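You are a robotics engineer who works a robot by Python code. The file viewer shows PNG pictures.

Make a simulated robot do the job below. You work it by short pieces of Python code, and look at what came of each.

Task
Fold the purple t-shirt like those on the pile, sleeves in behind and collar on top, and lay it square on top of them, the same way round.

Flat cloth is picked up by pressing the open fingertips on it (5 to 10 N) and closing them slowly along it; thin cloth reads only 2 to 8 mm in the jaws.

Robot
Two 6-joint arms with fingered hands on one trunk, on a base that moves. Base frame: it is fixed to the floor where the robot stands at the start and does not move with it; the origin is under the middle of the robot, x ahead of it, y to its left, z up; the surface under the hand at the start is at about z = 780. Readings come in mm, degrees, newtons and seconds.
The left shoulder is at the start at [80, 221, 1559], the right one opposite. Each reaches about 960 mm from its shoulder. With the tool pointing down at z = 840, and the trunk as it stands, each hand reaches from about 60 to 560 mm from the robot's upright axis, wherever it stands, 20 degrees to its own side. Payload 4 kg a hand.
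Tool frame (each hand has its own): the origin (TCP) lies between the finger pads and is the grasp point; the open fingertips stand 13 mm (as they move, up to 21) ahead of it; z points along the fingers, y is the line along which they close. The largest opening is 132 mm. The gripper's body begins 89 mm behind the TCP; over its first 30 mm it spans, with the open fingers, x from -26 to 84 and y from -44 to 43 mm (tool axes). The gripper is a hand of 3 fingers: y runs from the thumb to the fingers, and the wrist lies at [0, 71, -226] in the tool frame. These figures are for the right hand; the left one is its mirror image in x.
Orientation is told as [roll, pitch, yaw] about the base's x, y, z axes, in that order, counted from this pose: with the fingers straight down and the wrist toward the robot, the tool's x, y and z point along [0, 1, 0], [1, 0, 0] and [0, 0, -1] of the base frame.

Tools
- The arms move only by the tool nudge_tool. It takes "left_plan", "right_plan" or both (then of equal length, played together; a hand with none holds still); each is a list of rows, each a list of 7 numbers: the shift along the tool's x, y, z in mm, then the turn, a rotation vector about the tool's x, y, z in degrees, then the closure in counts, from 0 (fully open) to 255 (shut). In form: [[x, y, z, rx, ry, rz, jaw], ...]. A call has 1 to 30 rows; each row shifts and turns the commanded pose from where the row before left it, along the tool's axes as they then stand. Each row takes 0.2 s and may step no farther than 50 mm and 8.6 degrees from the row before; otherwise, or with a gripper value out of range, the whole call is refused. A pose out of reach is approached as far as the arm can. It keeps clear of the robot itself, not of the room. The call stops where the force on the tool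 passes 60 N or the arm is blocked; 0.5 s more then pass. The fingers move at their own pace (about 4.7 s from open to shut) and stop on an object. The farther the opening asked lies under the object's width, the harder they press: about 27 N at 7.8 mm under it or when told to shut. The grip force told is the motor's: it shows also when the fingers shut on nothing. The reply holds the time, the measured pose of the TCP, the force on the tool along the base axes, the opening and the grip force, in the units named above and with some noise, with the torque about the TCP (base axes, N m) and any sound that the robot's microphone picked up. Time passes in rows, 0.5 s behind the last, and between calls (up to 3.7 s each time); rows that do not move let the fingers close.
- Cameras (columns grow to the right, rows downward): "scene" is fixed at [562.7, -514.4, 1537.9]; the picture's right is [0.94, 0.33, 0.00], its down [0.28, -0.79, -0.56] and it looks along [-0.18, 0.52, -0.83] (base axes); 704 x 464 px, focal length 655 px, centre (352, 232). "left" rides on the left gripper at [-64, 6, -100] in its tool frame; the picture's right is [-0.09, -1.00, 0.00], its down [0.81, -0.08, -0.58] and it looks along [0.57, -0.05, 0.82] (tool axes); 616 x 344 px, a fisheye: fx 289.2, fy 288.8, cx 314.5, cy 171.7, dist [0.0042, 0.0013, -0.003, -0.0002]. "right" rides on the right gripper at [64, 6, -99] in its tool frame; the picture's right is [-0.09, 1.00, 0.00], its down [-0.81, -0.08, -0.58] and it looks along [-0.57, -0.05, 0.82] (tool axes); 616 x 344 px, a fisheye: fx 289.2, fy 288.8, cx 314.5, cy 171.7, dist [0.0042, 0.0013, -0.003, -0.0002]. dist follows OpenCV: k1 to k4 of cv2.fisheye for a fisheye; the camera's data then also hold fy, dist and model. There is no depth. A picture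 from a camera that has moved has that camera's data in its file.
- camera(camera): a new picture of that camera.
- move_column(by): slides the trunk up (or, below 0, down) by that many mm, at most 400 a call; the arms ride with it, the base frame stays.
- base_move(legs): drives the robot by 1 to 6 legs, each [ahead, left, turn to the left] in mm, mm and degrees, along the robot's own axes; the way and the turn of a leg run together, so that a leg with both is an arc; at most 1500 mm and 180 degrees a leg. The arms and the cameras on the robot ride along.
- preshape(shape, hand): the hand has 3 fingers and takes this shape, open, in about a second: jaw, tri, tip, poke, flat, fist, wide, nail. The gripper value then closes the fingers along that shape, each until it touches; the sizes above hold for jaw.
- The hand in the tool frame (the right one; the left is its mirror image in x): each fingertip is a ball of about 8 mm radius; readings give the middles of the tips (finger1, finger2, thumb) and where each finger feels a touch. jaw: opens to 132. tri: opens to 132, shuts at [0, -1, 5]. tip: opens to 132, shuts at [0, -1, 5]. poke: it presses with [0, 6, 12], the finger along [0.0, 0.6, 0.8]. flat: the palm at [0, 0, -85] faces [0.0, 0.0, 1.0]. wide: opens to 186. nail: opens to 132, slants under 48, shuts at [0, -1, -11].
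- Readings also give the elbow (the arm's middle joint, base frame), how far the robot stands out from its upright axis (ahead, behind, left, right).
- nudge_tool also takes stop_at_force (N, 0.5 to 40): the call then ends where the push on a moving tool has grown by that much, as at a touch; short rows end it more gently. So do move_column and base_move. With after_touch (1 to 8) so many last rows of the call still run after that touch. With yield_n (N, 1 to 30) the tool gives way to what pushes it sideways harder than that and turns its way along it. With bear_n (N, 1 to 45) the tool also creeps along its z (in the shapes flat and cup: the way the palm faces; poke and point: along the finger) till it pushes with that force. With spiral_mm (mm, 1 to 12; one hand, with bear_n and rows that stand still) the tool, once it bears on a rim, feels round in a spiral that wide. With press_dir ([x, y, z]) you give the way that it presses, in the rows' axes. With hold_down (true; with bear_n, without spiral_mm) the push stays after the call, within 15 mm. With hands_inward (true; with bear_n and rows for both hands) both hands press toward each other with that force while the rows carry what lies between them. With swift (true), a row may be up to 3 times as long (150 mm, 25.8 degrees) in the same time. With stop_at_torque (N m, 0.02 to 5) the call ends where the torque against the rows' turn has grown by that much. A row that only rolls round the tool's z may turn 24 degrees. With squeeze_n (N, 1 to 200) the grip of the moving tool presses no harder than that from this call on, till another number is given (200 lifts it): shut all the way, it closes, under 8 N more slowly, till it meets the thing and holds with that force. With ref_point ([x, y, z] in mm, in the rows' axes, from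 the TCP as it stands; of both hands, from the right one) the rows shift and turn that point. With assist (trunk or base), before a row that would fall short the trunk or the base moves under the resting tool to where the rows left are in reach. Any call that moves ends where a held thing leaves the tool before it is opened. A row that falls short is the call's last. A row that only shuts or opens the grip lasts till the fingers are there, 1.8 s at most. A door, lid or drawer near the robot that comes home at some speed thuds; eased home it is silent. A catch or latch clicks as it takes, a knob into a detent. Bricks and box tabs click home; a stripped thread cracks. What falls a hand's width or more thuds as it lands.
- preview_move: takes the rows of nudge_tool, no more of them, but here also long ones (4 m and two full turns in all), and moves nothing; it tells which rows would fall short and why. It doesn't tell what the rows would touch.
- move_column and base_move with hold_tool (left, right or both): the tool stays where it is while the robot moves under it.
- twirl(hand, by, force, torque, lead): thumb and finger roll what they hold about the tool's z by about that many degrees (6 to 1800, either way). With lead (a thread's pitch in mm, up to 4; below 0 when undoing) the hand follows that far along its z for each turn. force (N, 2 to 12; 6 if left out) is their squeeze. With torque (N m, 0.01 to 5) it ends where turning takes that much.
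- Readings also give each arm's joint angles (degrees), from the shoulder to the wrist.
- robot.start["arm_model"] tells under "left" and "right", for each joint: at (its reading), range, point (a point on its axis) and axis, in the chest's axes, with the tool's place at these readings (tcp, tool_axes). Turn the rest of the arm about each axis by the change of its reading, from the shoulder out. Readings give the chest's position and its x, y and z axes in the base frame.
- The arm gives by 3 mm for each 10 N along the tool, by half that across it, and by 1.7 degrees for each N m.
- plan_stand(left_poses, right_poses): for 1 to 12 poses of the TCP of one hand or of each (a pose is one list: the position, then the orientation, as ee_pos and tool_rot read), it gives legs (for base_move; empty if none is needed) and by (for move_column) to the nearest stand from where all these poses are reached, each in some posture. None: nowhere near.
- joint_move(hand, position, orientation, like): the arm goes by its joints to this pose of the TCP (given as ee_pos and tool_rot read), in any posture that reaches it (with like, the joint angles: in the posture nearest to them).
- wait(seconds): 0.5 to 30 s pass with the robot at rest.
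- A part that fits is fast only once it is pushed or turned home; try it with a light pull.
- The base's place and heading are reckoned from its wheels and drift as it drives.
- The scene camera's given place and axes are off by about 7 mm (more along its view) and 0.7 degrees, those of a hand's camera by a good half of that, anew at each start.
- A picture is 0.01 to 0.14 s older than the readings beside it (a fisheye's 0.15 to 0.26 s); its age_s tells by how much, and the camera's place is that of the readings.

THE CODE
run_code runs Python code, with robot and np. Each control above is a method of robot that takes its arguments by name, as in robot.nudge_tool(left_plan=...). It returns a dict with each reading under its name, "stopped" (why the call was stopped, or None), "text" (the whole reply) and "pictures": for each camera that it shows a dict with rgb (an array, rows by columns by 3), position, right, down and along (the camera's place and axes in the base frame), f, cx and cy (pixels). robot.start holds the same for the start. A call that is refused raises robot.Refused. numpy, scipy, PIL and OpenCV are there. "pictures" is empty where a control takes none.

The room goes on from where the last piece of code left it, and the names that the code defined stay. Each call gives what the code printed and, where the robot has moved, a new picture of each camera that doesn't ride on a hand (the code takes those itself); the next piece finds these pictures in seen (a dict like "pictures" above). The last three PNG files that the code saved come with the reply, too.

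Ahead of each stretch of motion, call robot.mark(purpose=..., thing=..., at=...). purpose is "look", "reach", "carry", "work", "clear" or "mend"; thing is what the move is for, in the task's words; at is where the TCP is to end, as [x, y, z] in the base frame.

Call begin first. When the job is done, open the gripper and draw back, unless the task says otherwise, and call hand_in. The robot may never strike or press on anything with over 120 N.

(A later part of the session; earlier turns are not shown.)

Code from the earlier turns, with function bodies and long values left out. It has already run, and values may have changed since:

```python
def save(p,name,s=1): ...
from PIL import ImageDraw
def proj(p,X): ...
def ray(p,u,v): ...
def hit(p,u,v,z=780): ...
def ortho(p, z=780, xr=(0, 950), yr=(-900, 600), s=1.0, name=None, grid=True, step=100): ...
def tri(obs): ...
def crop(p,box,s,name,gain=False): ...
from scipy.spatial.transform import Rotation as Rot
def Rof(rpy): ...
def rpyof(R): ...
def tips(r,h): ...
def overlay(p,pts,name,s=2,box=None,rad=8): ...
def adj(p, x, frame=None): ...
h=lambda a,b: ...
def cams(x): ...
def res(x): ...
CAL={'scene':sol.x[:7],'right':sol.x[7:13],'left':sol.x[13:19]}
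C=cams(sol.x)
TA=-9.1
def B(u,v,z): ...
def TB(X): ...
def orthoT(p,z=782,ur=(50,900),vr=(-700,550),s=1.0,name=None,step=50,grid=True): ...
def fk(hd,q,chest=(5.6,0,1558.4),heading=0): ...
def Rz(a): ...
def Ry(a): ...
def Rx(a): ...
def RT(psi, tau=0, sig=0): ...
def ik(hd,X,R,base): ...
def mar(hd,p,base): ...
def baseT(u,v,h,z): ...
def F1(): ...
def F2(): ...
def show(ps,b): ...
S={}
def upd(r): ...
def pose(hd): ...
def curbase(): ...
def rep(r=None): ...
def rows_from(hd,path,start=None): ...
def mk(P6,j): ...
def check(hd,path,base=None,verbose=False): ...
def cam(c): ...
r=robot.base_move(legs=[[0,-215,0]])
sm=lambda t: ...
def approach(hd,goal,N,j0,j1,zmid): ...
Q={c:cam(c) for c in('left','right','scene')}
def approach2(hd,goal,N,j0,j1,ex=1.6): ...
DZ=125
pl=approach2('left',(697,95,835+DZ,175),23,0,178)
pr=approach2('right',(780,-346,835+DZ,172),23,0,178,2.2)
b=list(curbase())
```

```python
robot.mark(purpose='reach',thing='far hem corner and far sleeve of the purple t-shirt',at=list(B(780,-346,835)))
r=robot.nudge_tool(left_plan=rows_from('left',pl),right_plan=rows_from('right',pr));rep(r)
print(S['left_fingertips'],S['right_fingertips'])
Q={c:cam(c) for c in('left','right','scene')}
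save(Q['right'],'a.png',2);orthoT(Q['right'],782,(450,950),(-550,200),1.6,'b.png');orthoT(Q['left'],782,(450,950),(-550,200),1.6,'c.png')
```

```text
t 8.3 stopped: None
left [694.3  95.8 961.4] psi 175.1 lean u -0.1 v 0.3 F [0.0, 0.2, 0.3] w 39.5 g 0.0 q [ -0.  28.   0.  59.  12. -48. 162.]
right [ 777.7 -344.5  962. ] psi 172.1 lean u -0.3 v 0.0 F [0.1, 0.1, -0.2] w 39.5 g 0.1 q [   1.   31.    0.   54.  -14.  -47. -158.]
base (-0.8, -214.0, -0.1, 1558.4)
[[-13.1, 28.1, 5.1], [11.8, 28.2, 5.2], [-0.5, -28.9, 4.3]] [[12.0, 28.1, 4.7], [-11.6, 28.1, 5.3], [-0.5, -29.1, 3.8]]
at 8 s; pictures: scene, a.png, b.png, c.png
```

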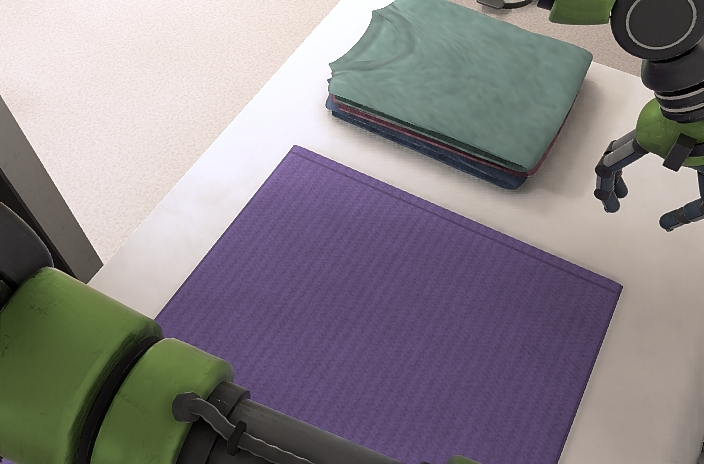

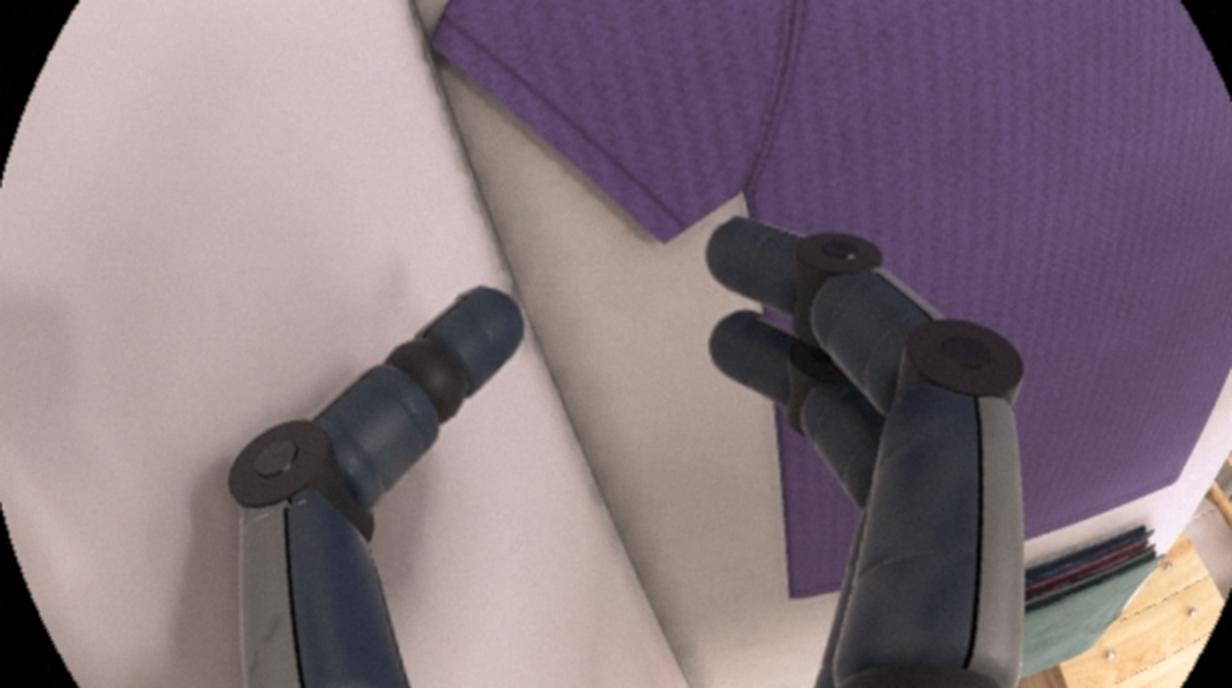

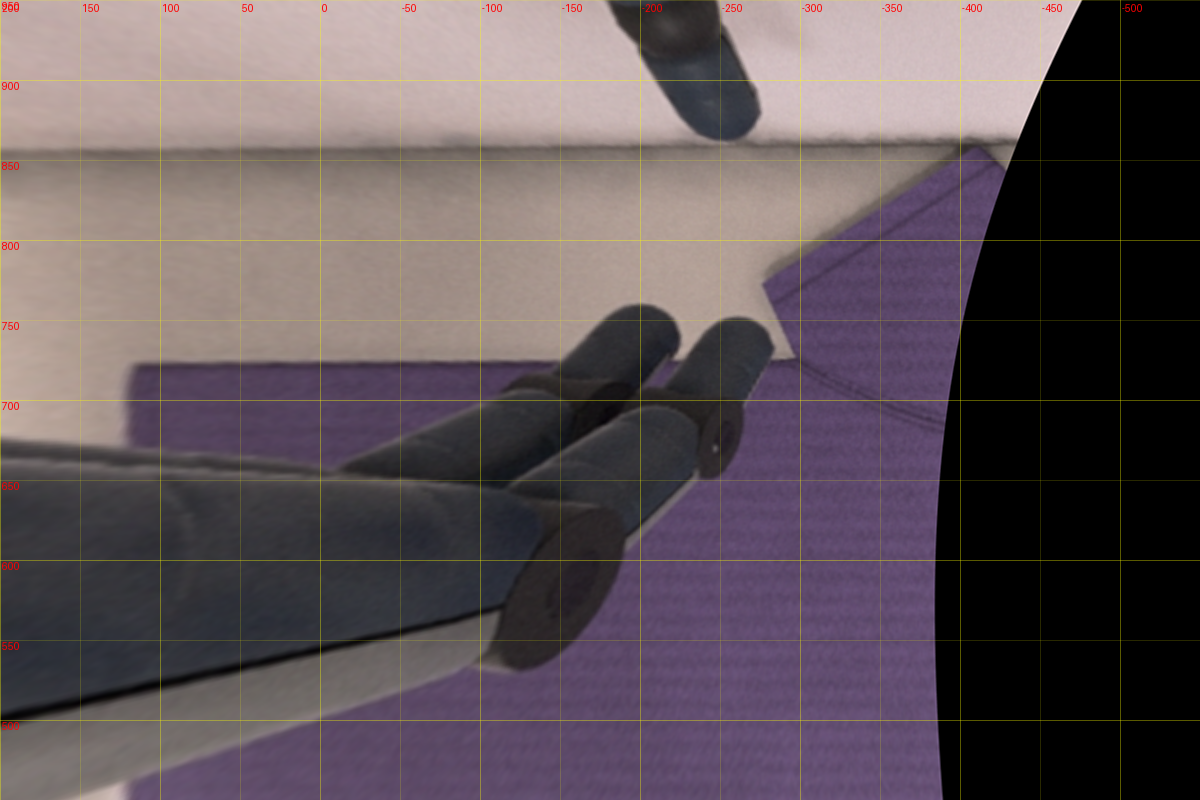

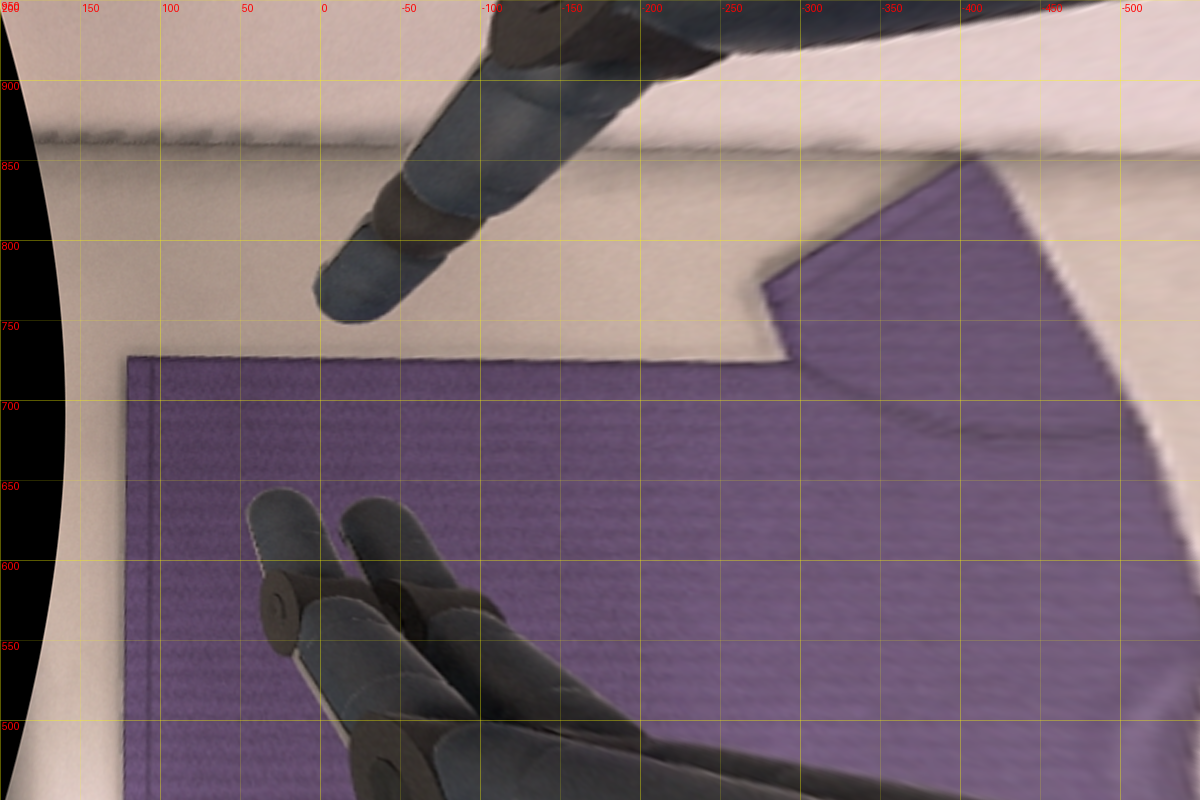

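```python
r=robot.move_column(by=-145);rep(r)
Q={c:cam(c) for c in('left','right','scene')}
def ortho_tips(p,hd,z,ur,vr,s,name,step=25):
    I=orthoT(p,z,ur,vr,s,None,step);D=ImageDraw.Draw(I)
    for X in tips(S,hd):
        t=TB(X);x=(vr[1]-t[1])*s;y=(ur[1]-t[0])*s;D.ellipse([x-8*s,y-8*s,x+8*s,y+8*s],outline=(0,255,0))
    I.save(name)
ortho_tips(Q['left'],'left',782,(600,800),(-50,200),3.5,'a.png');ortho_tips(Q['right'],'right',782,(680,900),(-450,-200),3.5,'b.png');save(Q['right'],'c.png',2)
```

```text
t 10.5 stopped: None
left [694.7  96.1 816.7] psi 175.0 lean u -0.1 v 0.3 F [0.2, 0.3, 0.3] w 39.5 g 0.1 q [ -0.  28.   0.  59.  12. -48. 162.]
right [ 778.1 -344.6  817.9] psi 172.1 lean u -0.1 v 0.1 F [0.1, -0.1, 0.3] w 39.5 g 0.0 q [   1.   31.    0.   54.  -14.  -47. -158.]
base (-0.8, -214.0, -0.1, 1413.0)
at 10 s; pictures: scene, a.png, b.png, c.png
```

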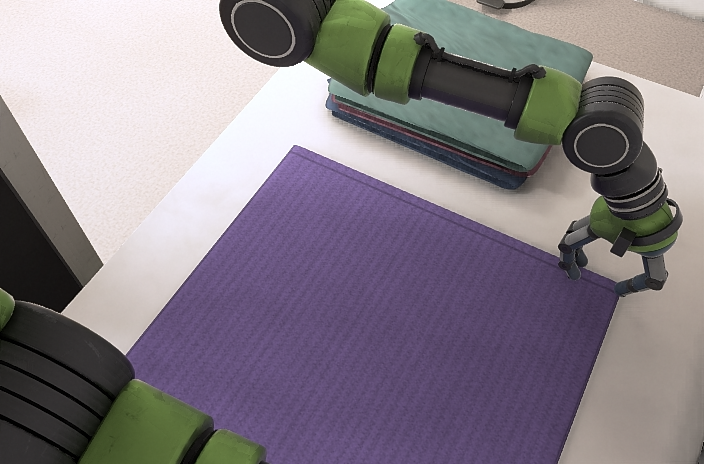

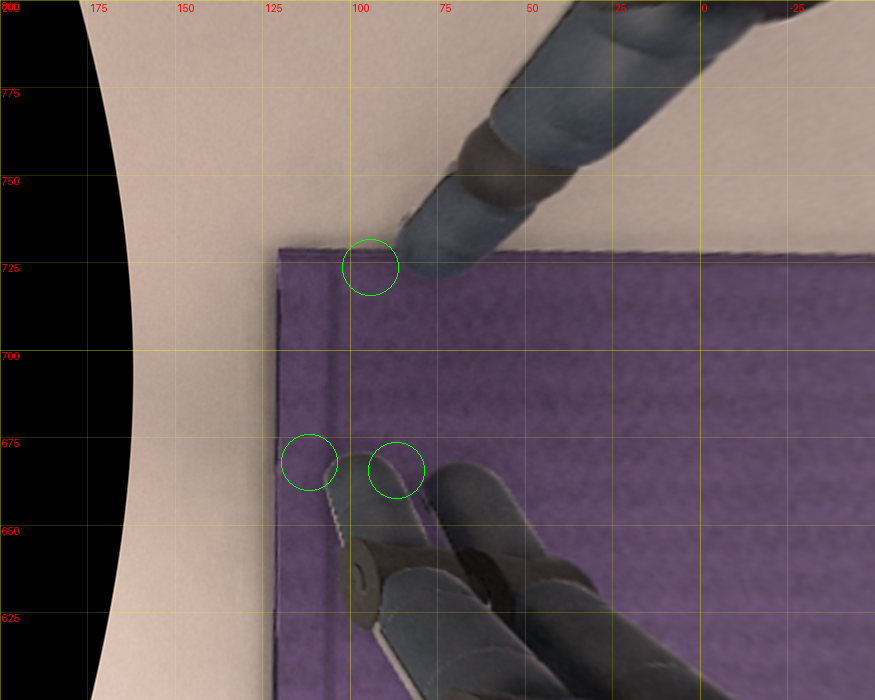

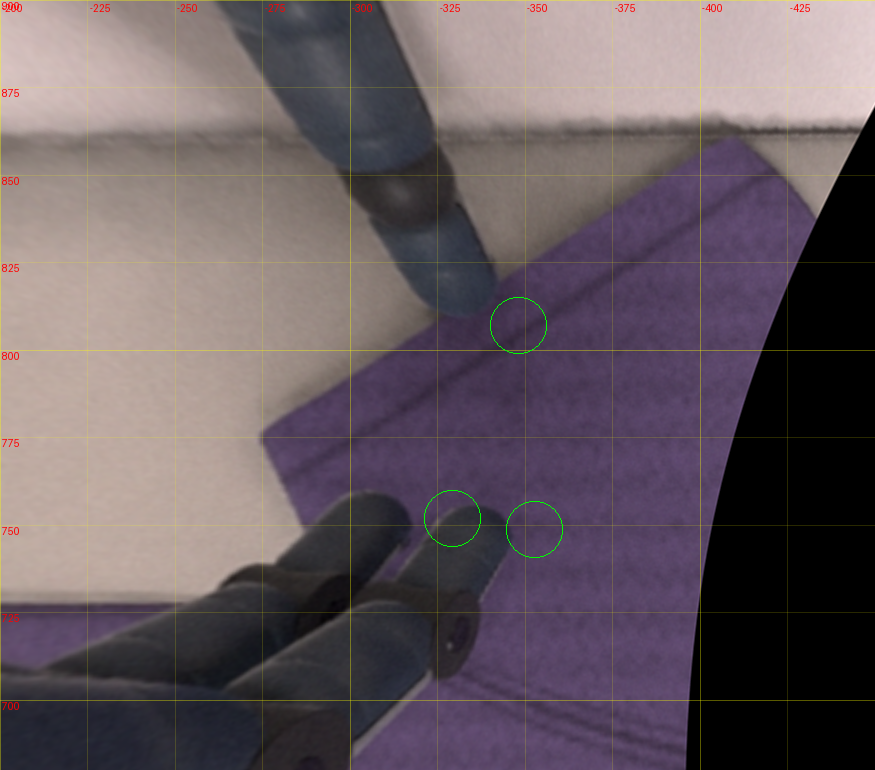

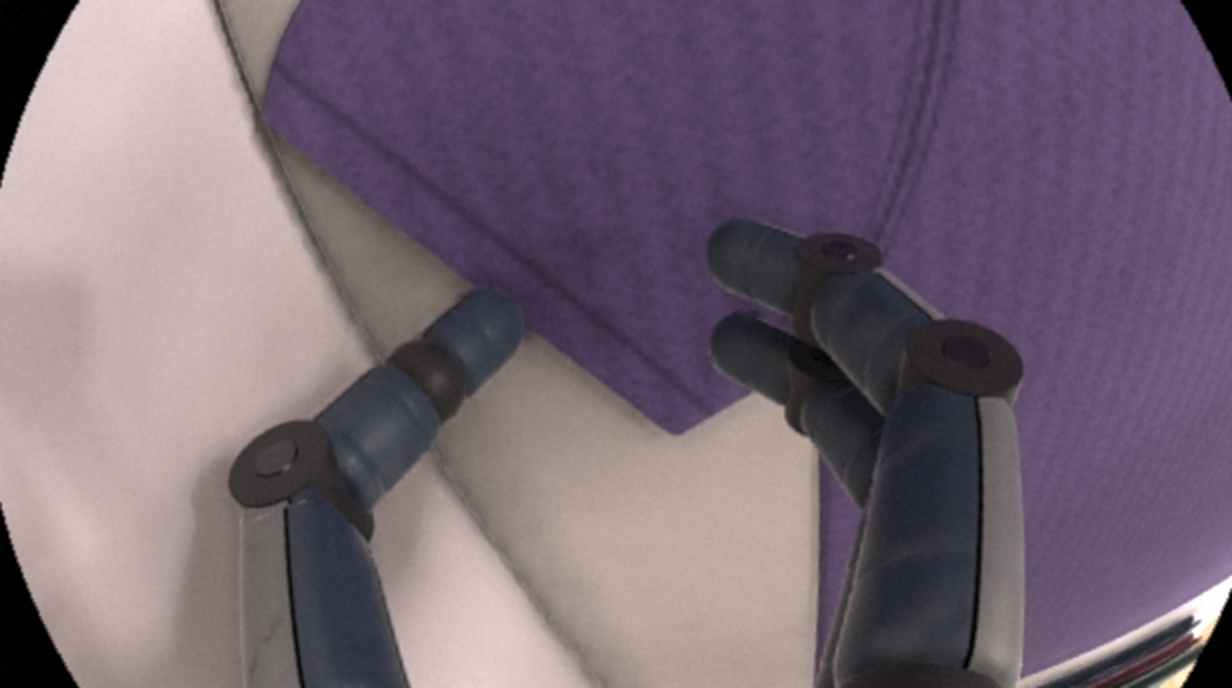

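```python
robot.mark(purpose='reach',thing='far hem corner and far sleeve of the purple t-shirt',at=list(B(778,-345,795)))
def rowsd(hd,steps):
    # steps: (du,dv,dz,jaw) in table axes, orientation kept
    X,R=pose(hd);return [[*map(float,R.T@B(*s[:3])),0,0,0,float(s[3])] for s in steps]
L=[[0,0,7,0,0,0,178],[0,0,5,0,0,0,178]]+[[0,0,0,0,0,0,178]]*5
import copy
Ll=copy.deepcopy(L);Lr=copy.deepcopy(L)
Ll[0][3]=.8;Lr[0][3]=.8
X,R=pose('left');print('thumb dz for +rx',(R@Rx(.8)@np.array([0,-29,4]))[2]-(R@np.array([0,-29,4]))[2])
if (R@Rx(.8)@np.array([0,-29,4]))[2]>(R@np.array([0,-29,4]))[2]: Ll[0][3]=-.8;Lr[0][3]=-.8
r=robot.nudge_tool(left_plan=Ll,right_plan=Lr,bear_n=7);rep(r);print(r['text'])
```

```text
thumb dz for +rx 0.4053795015087216
t 12.3 stopped: None
left [694.3  96.2 795.3] psi 175.1 lean u 0.7 v -0.1 F [-1.4, 0.4, 7.7] w 40.3 g 0.1 q [ -0.  30.   0.  52.  12. -44. 161.]
right [ 777.9 -344.5  795.4] psi 172.1 lean u 0.5 v -0.2 F [-1.2, -0.3, 7.0] w 40.3 g 0.1 q [   1.   34.    0.   46.  -15.  -42. -156.]
base (-0.9, -214.0, -0.1, 1413.4)
time: 12.3
left_ee_pos: [700.8, -14.8, 795.3]
left_tool_rot: [0.0, -0.7, 166.0]
left_force: [-1.4, 0.4, 7.7]
left_mean force: [-0.52, 0.15, 4.01]
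left_wrist_torque: [0.07, 0.19, 0.02]
left_gripper_width: 40.3
left_grasp_force: 0.1
left_shape: jaw
left_fingertips: [[-13.1, 28.1, 5.1], [11.8, 28.2, 5.2], [-0.5, -28.9, 4.3]]
left_joint angles: [-0.4, 30.1, 0.0, 51.8, 12.2, -44.0, 160.8]
left_elbow: [300.0, 6.0, 1108.0]
right_ee_pos: [713.6, -463.2, 795.4]
right_tool_rot: [-0.1, -0.5, 163.0]
right_force: [-1.2, -0.3, 7.0]
right_mean force: [-0.16, 0.17, 3.76]
right_wrist_torque: [-0.11, 0.03, -0.02]
right_gripper_width: 40.3
right_grasp_force: 0.1
right_shape: jaw
right_fingertips: [[12.0, 28.1, 4.7], [-11.6, 28.1, 5.3], [-0.5, -29.1, 3.8]]
right_joint angles: [0.7, 33.8, 0.0, 45.7, -15.2, -41.9, -156.0]
right_elbow: [317.0, -438.0, 1123.0]
left joints allow a turn about the tool's z of: [50.0, 0.0]
right joints allow a turn about the tool's z of: [40.0, -10.0]
trunk travel left (down, up): [-666.0, 174.0]
robot x, y, heading: [-0.9, -214.0, -0.1]
stands out: [790.0, 290.0, 290.0, 330.0]
chest position: [0.2, -212.6, 1413.4]
chest axes: [[1.0, -0.0041, -0.0015], [0.0041, 1.0, 0.0001], [0.0015, -0.0001, 1.0]]
at 12 s; pictures: scene
```

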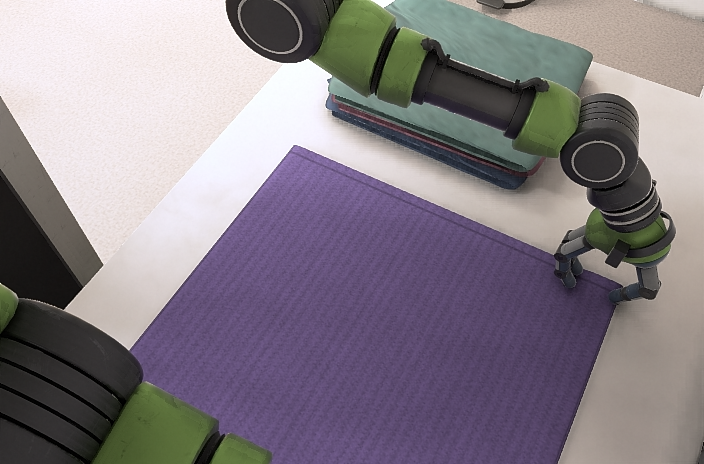

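```python
robot.mark(purpose='work',thing='pinch the far side of the purple t-shirt',at=list(B(760,-342,795)))
def pinch_rows(j0,shift,n=9,tail=3):
    return [[0,shift/n,0,0,0,0,j0+(255-j0)*(i+1)/n] for i in range(n)]+[[0,0,0,0,0,0,255]]*tail
r=robot.nudge_tool(left_plan=pinch_rows(178,17),right_plan=pinch_rows(178,17),bear_n=7);rep(r);print(r['text'])
Q={c:cam(c) for c in('left','right','scene')}
save(Q['left'],'a.png',2);save(Q['right'],'b.png',2);crop(Q['scene'],(480,200,704,380),5,'c.png')
```

```text
t 14.9 stopped: None
left [678.6  97.6 792.7] psi 175.1 lean u 0.3 v -0.0 F [1.9, -1.6, 6.7] w 11.0 g 27.0 q [  0.  26.   0.  57.  12. -46. 160.]
right [ 761.7 -342.4  792.2] psi 172.1 lean u 0.4 v -0.2 F [1.5, -0.1, 7.0] w 8.7 g 27.3 q [   0.   30.    0.   52.  -15.  -44. -156.]
base (-0.8, -214.0, -0.1, 1413.4)
time: 14.9
left_ee_pos: [685.5, -11.0, 792.7]
left_tool_rot: [0.0, -0.3, 166.0]
left_force: [1.9, -1.6, 6.7]
left_mean force: [1.86, -1.37, 6.75]
left_wrist_torque: [0.11, 0.04, 0.01]
left_gripper_width: 11.0
left_grasp_force: 27.0
left_shape: jaw
left_fingertips: [[-11.7, 7.0, 2.0], [12.1, 6.9, 2.1], [-0.2, -6.8, -0.1]]
left_joint angles: [0.0, 26.5, 0.0, 57.3, 12.4, -45.5, 160.5]
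left_elbow: [280.0, 7.0, 1095.0]
right_ee_pos: [698.0, -458.6, 792.2]
right_tool_rot: [-0.1, -0.4, 163.0]
right_force: [1.5, -0.1, 7.0]
right_mean force: [1.96, -0.18, 6.93]
right_wrist_torque: [-0.08, 0.01, -0.01]
right_gripper_width: 8.7
right_grasp_force: 27.3
right_shape: jaw
right_fingertips: [[12.2, 4.0, 2.0], [-12.1, 5.9, 2.5], [-0.7, -5.6, -0.5]]
right_joint angles: [0.3, 29.8, 0.0, 51.8, -15.0, -44.0, -156.2]
right_elbow: [297.0, -436.0, 1107.0]
left joints allow a turn about the tool's z of: [70.0, 0.0]
right joints allow a turn about the tool's z of: [50.0, -10.0]
trunk travel left (down, up): [-666.0, 174.0]
robot x, y, heading: [-0.8, -214.0, -0.1]
stands out: [760.0, 290.0, 300.0, 330.0]
chest position: [1.1, -212.8, 1413.4]
chest axes: [[1.0, -0.0042, -0.0021], [0.0042, 1.0, 0.0002], [0.0021, -0.0002, 1.0]]
at 15 s; pictures: scene, a.png, b.png, c.png
```

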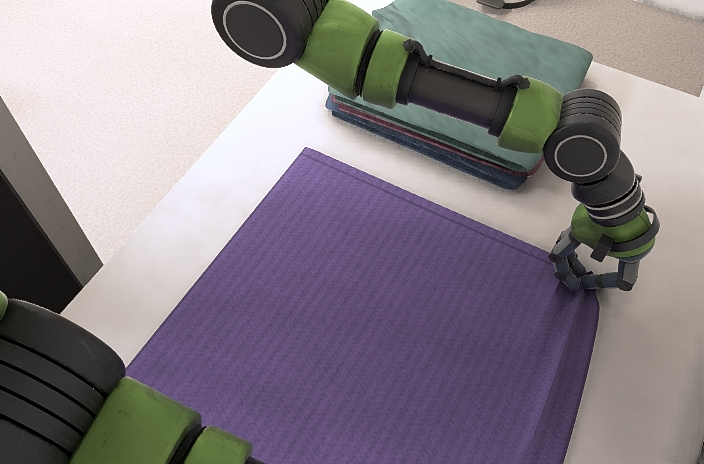

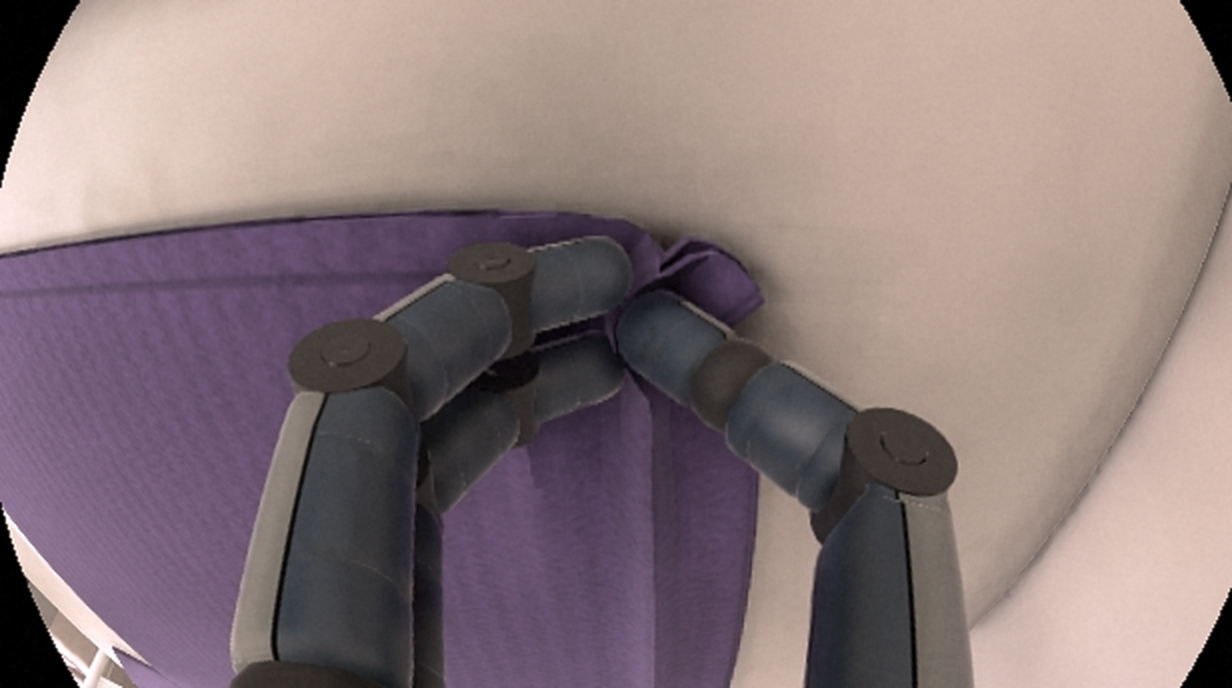

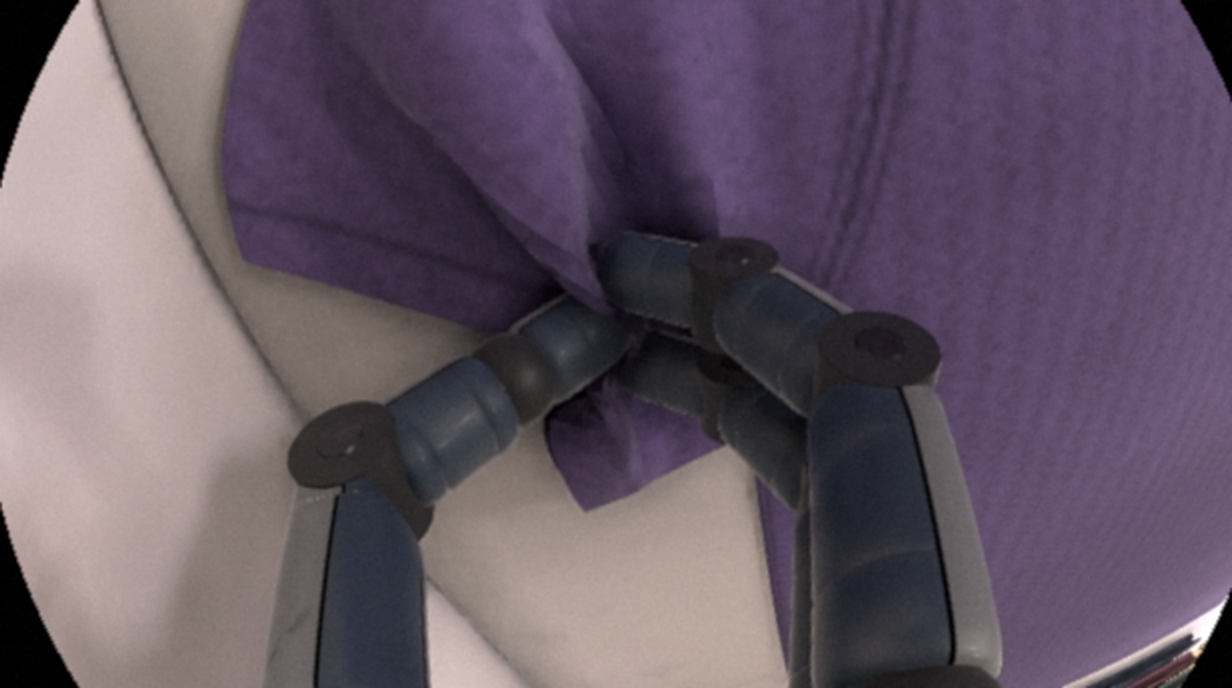

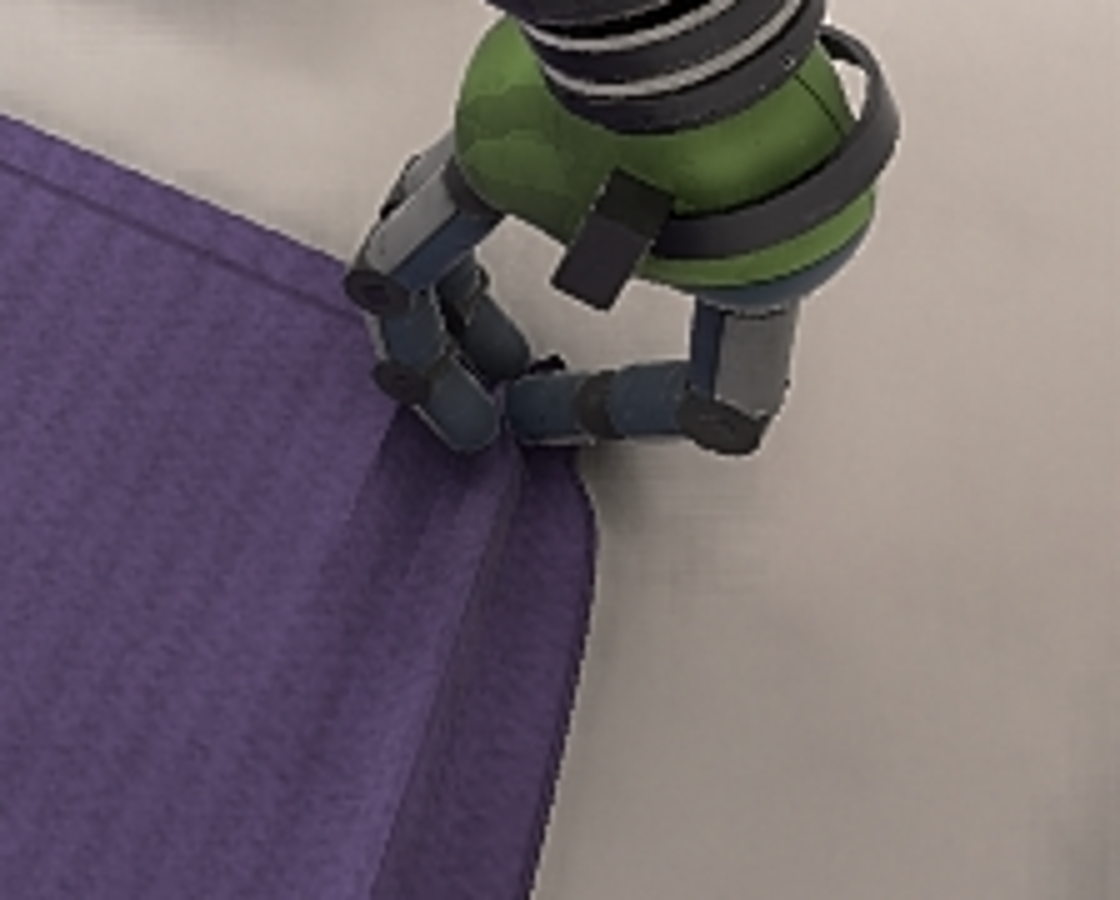

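```python
orthoT(Q['scene'],782,(150,850),(-350,250),1.5,'a.png')
def arc(hd,end,H,N,psi1,tau1,j=255,v1=None):
    X,R=pose(hd);p0=TB(X);Rt=Rz(-TA)@R;psi0=np.degrees(np.arctan2(Rt[1,1],Rt[0,1]))%360
    path=[]
    for i in range(1,N+1):
        t=i/N;a=np.pi*(0.6*t+0.4*sm(t));s=(1-np.cos(a))/2
        p=p0+(np.array(end)-p0)*s;p[2]+=H*np.sin(a)
        path.append(mk((*p,psi0+(psi1-psi0)*sm(t),tau1*sm(t)),j))
    return path
pl=arc('left',(572,97,806),42,18,175,-35);pr=arc('right',(485,-343,808),105,18,160,-35)
check('left',pl);check('right',pr)
print(robot.preview_move(left_plan=rows_from('left',pl),right_plan=rows_from('right',pr))['text'])
```

```text
left margins [11, 11, 12, 12, 12, 13, 14, 16, 18, 20, 24, 29, 34, 41, 49, 55, 56, 57] max step 11.3 mm 2.9 deg
right margins [15, 15, 15, 16, 17, 18, 20, 23, 27, 32, 30, 28, 29, 30, 33, 36, 37, 38] max step 29.0 mm 3.1 deg
every row is in reach
left fingertips at the last pose, as now bent (base frame): [[577.0, 19.0, 797.0], [572.0, -5.0, 796.0], [585.0, 4.0, 806.0]]
right fingertips at the last pose, as now bent (base frame): [[416.0, -424.0, 799.0], [426.0, -402.0, 803.0], [428.0, -418.0, 809.0]]
at 19 s; pictures: scene, a.png
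```

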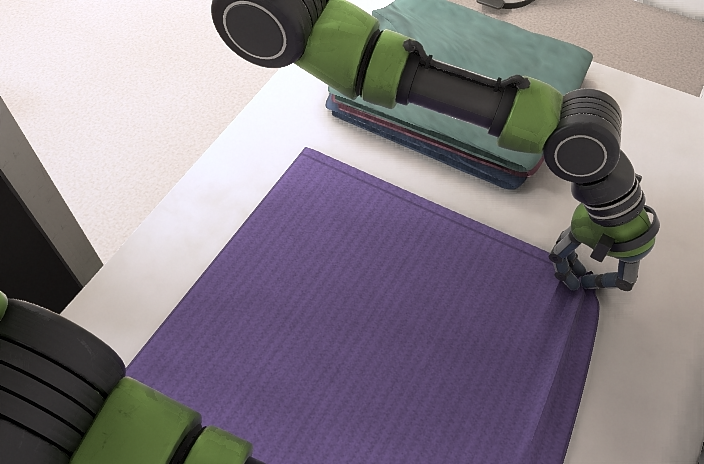

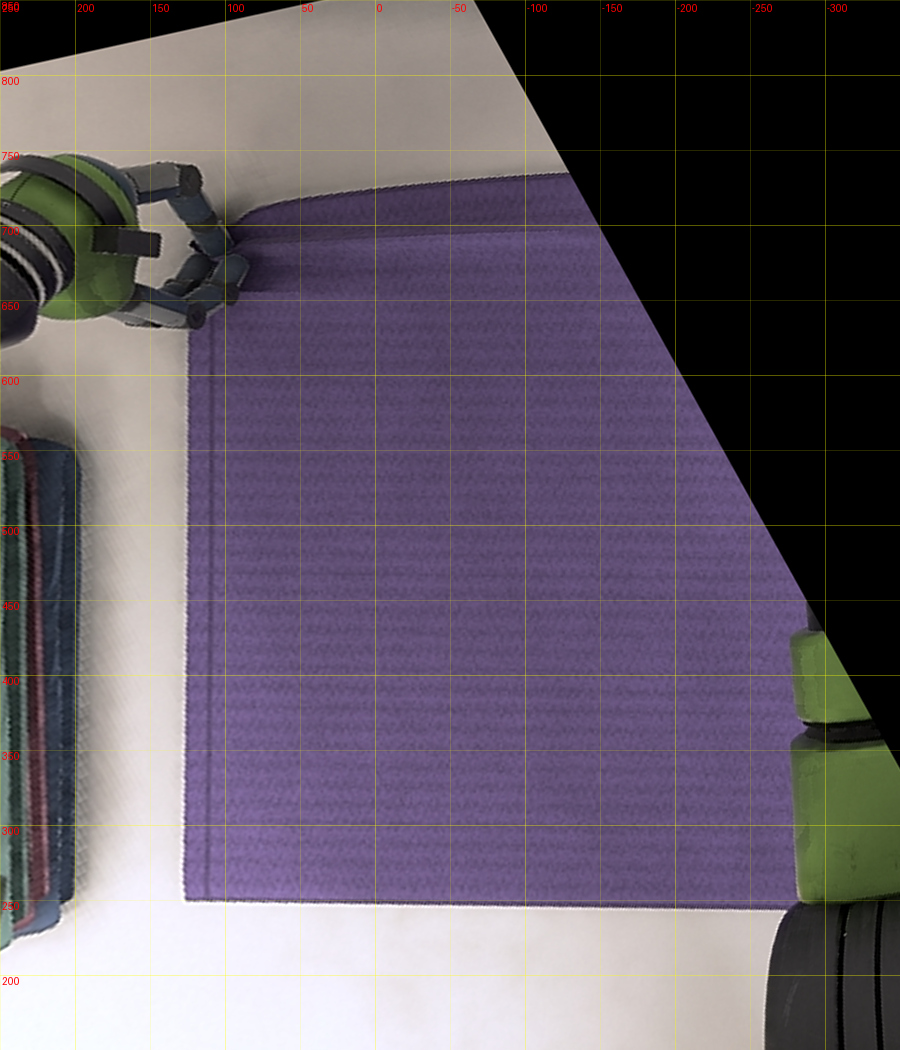

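```python
pl=arc('left',(588,97,808),40,18,175,-35);pr=arc('right',(490,-343,810),105,18,160,-35)
robot.mark(purpose='work',thing='fold the far side and sleeve of the purple t-shirt in',at=list(B(490,-343,810)))
r=robot.nudge_tool(left_plan=rows_from('left',pl),right_plan=rows_from('right',pr));rep(r)
def look(n=('left','right','scene')):
    global Q
    Q={c:cam(c) for c in n}
look()
save(Q['left'],'a.png',2);save(Q['right'],'b.png',2);orthoT(Q['scene'],786,(150,850),(-350,250),1.5,'c.png')
```

```text
t 24.1 stopped: None
left [587.4  97.  805.4] psi 173.7 lean u -34.2 v 0.2 F [-0.9, -1.6, 1.0] w 9.1 g 27.2 q [  6.  -6.   0.  88.  64. -19. 109.]
right [ 489.  -342.3  807.3] psi 156.2 lean u -34.7 v -0.0 F [-1.5, -0.7, 0.6] w 8.0 g 27.4 q [-22. -28.   0. 106. -78. -43. -78.]
base (-0.8, -214.0, -0.1, 1413.3)
at 24 s; pictures: scene, a.png, b.png, c.png
```

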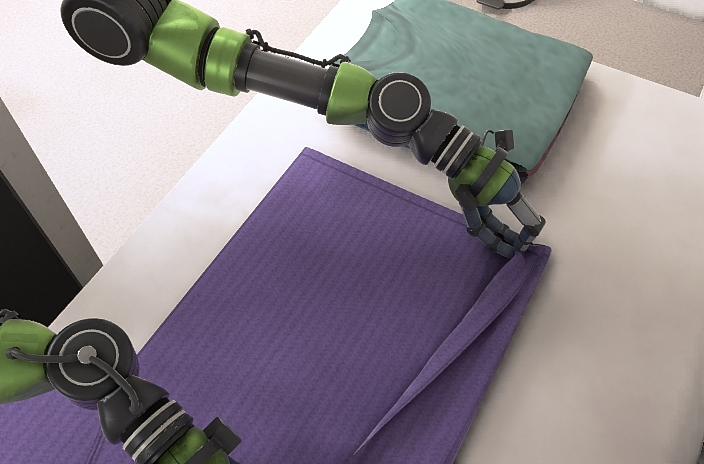

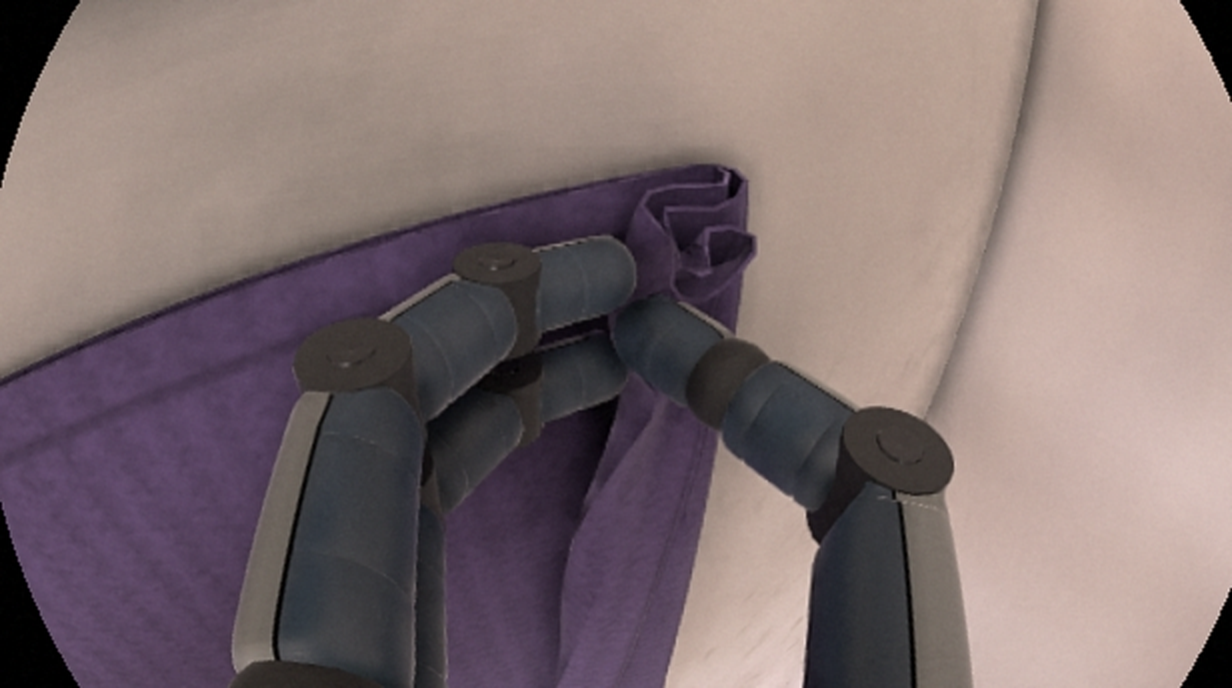

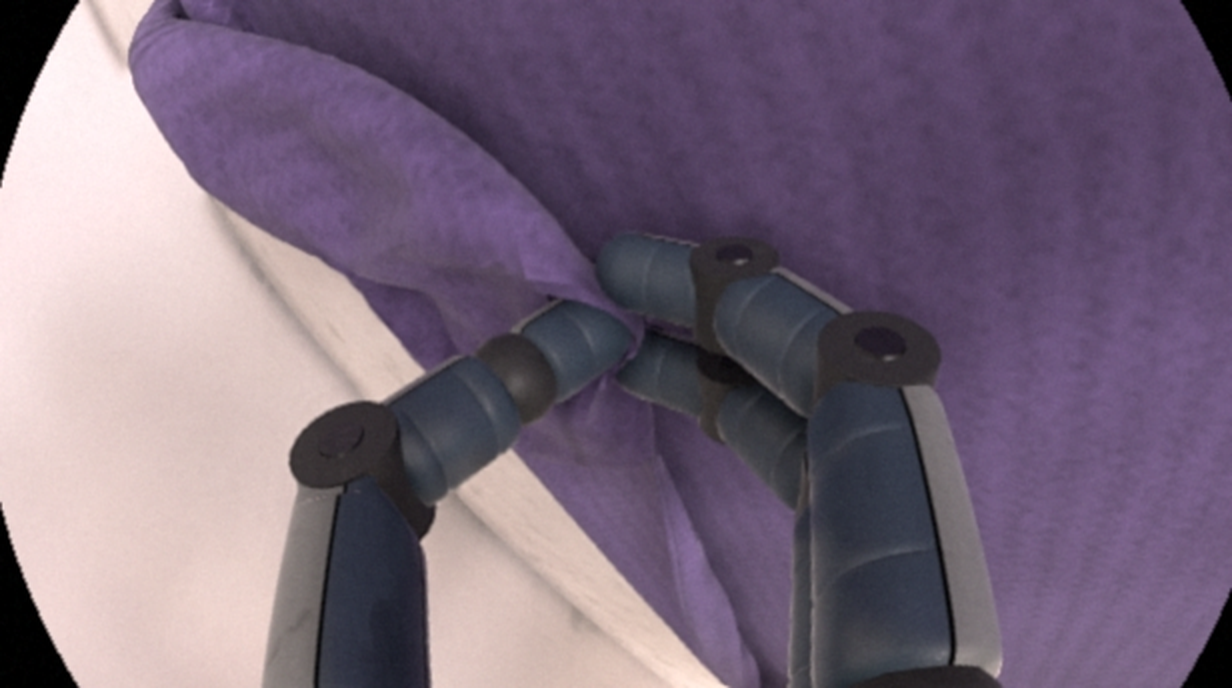

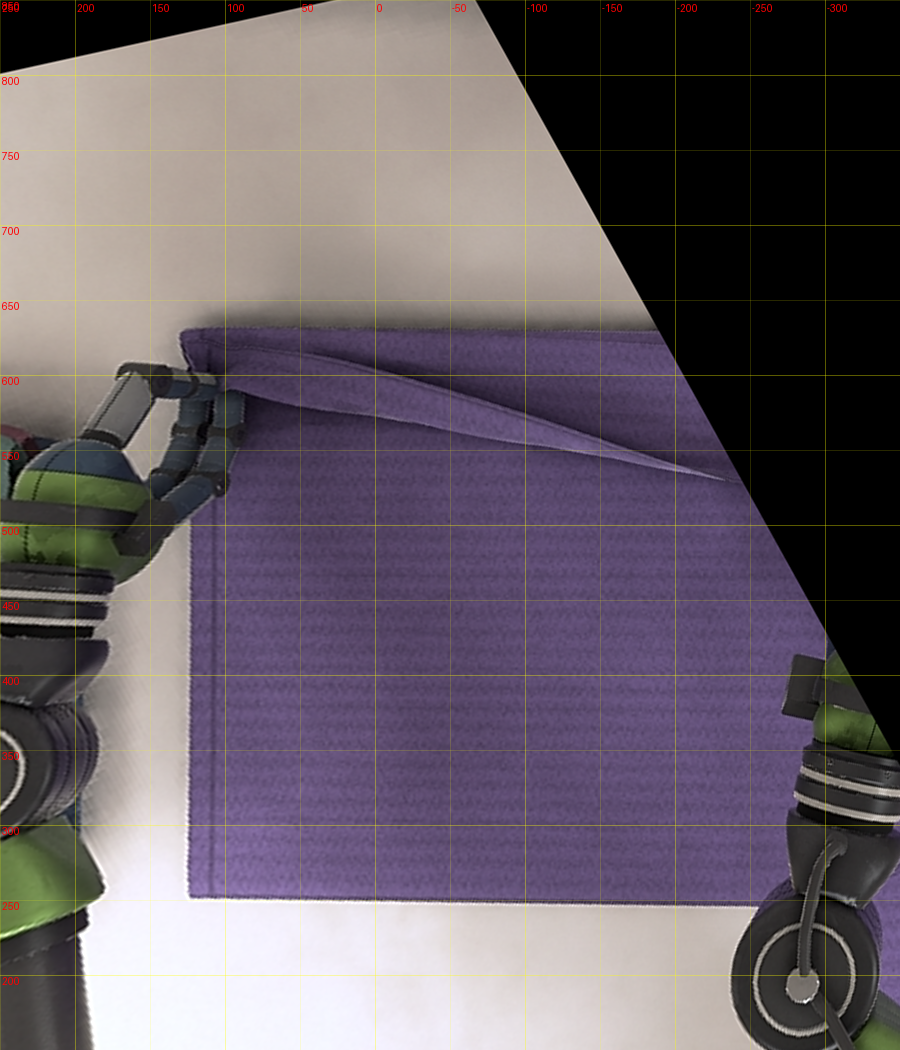

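```python
orthoT(Q['right'],788,(350,750),(-620,-100),2.2,'a.png',25)
orthoT(Q['left'],788,(350,750),(-300,200),2.2,'b.png',25)
```

```text
at 24 s; pictures: a.png, b.png
```

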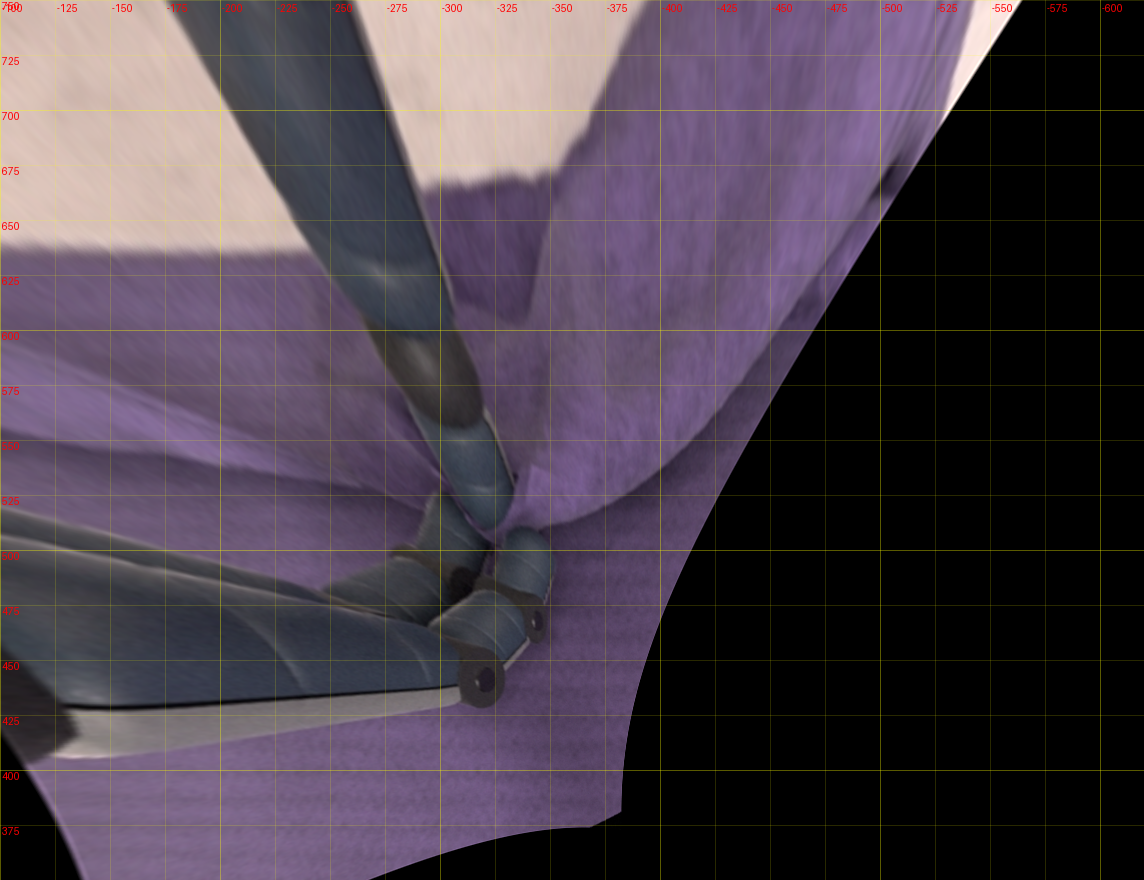

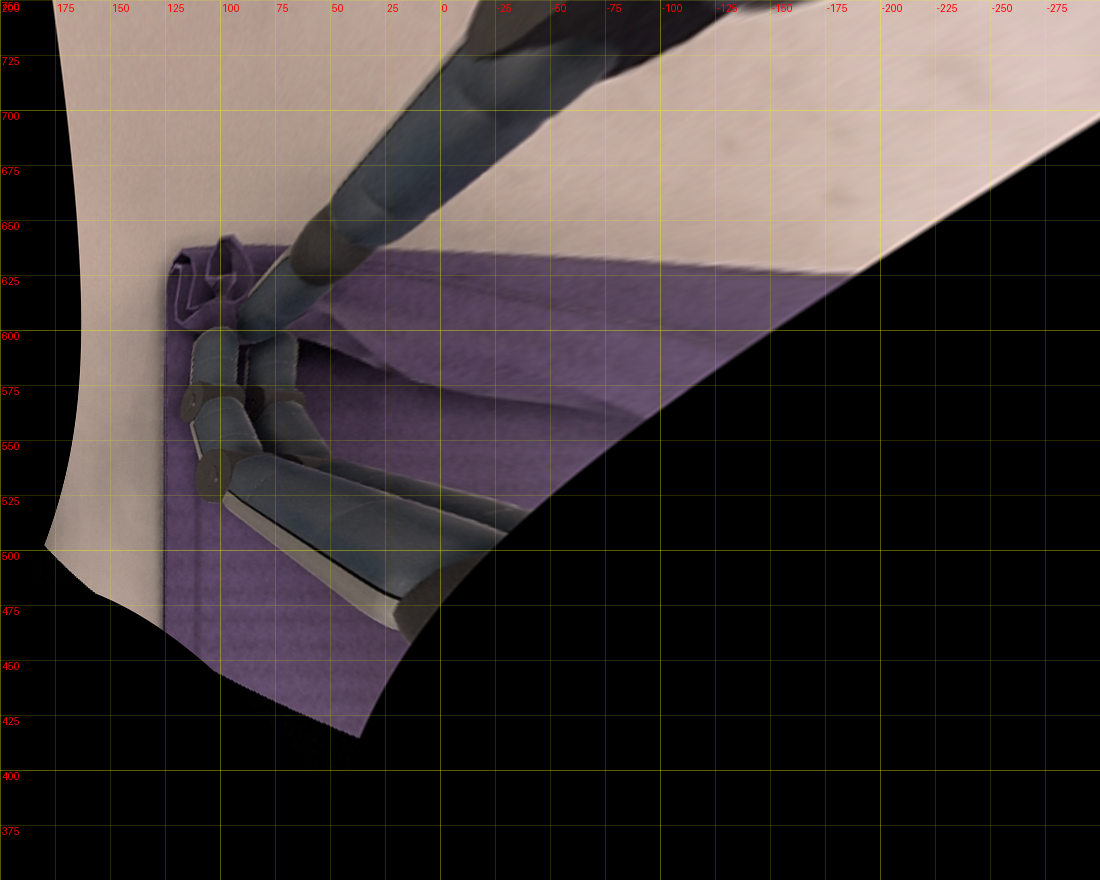

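```python
robot.mark(purpose='clear',thing='purple t-shirt',at=list(B(484,-343,813)))
st_=[(-1,0,1.5,235),(-1.5,0,1.5,220),(-1.5,0,1.5,205),(-1,0,1,195),(0,0,0,195)]
r=robot.nudge_tool(left_plan=rowsd('left',st_),right_plan=rowsd('right',st_));rep(r)
look()
save(Q['left'],'a.png',2);save(Q['right'],'b.png',2);crop(Q['scene'],(300,180,640,464),4,'c.png')
```

```text
t 25.2 stopped: None
left [582.6  97.7 810.3] psi 173.7 lean u -34.2 v 0.2 F [-1.1, -1.2, 0.4] w 31.2 g 0.1 q [  6.  -6.   0.  90.  62. -20. 111.]
right [ 484.1 -342.7  812.5] psi 156.2 lean u -34.7 v -0.0 F [-0.5, -1.1, 0.2] w 30.0 g 0.1 q [-23. -28.   0. 107. -78. -44. -79.]
base (-0.8, -214.0, -0.1, 1413.3)
at 26 s; pictures: scene, a.png, b.png, c.png
```

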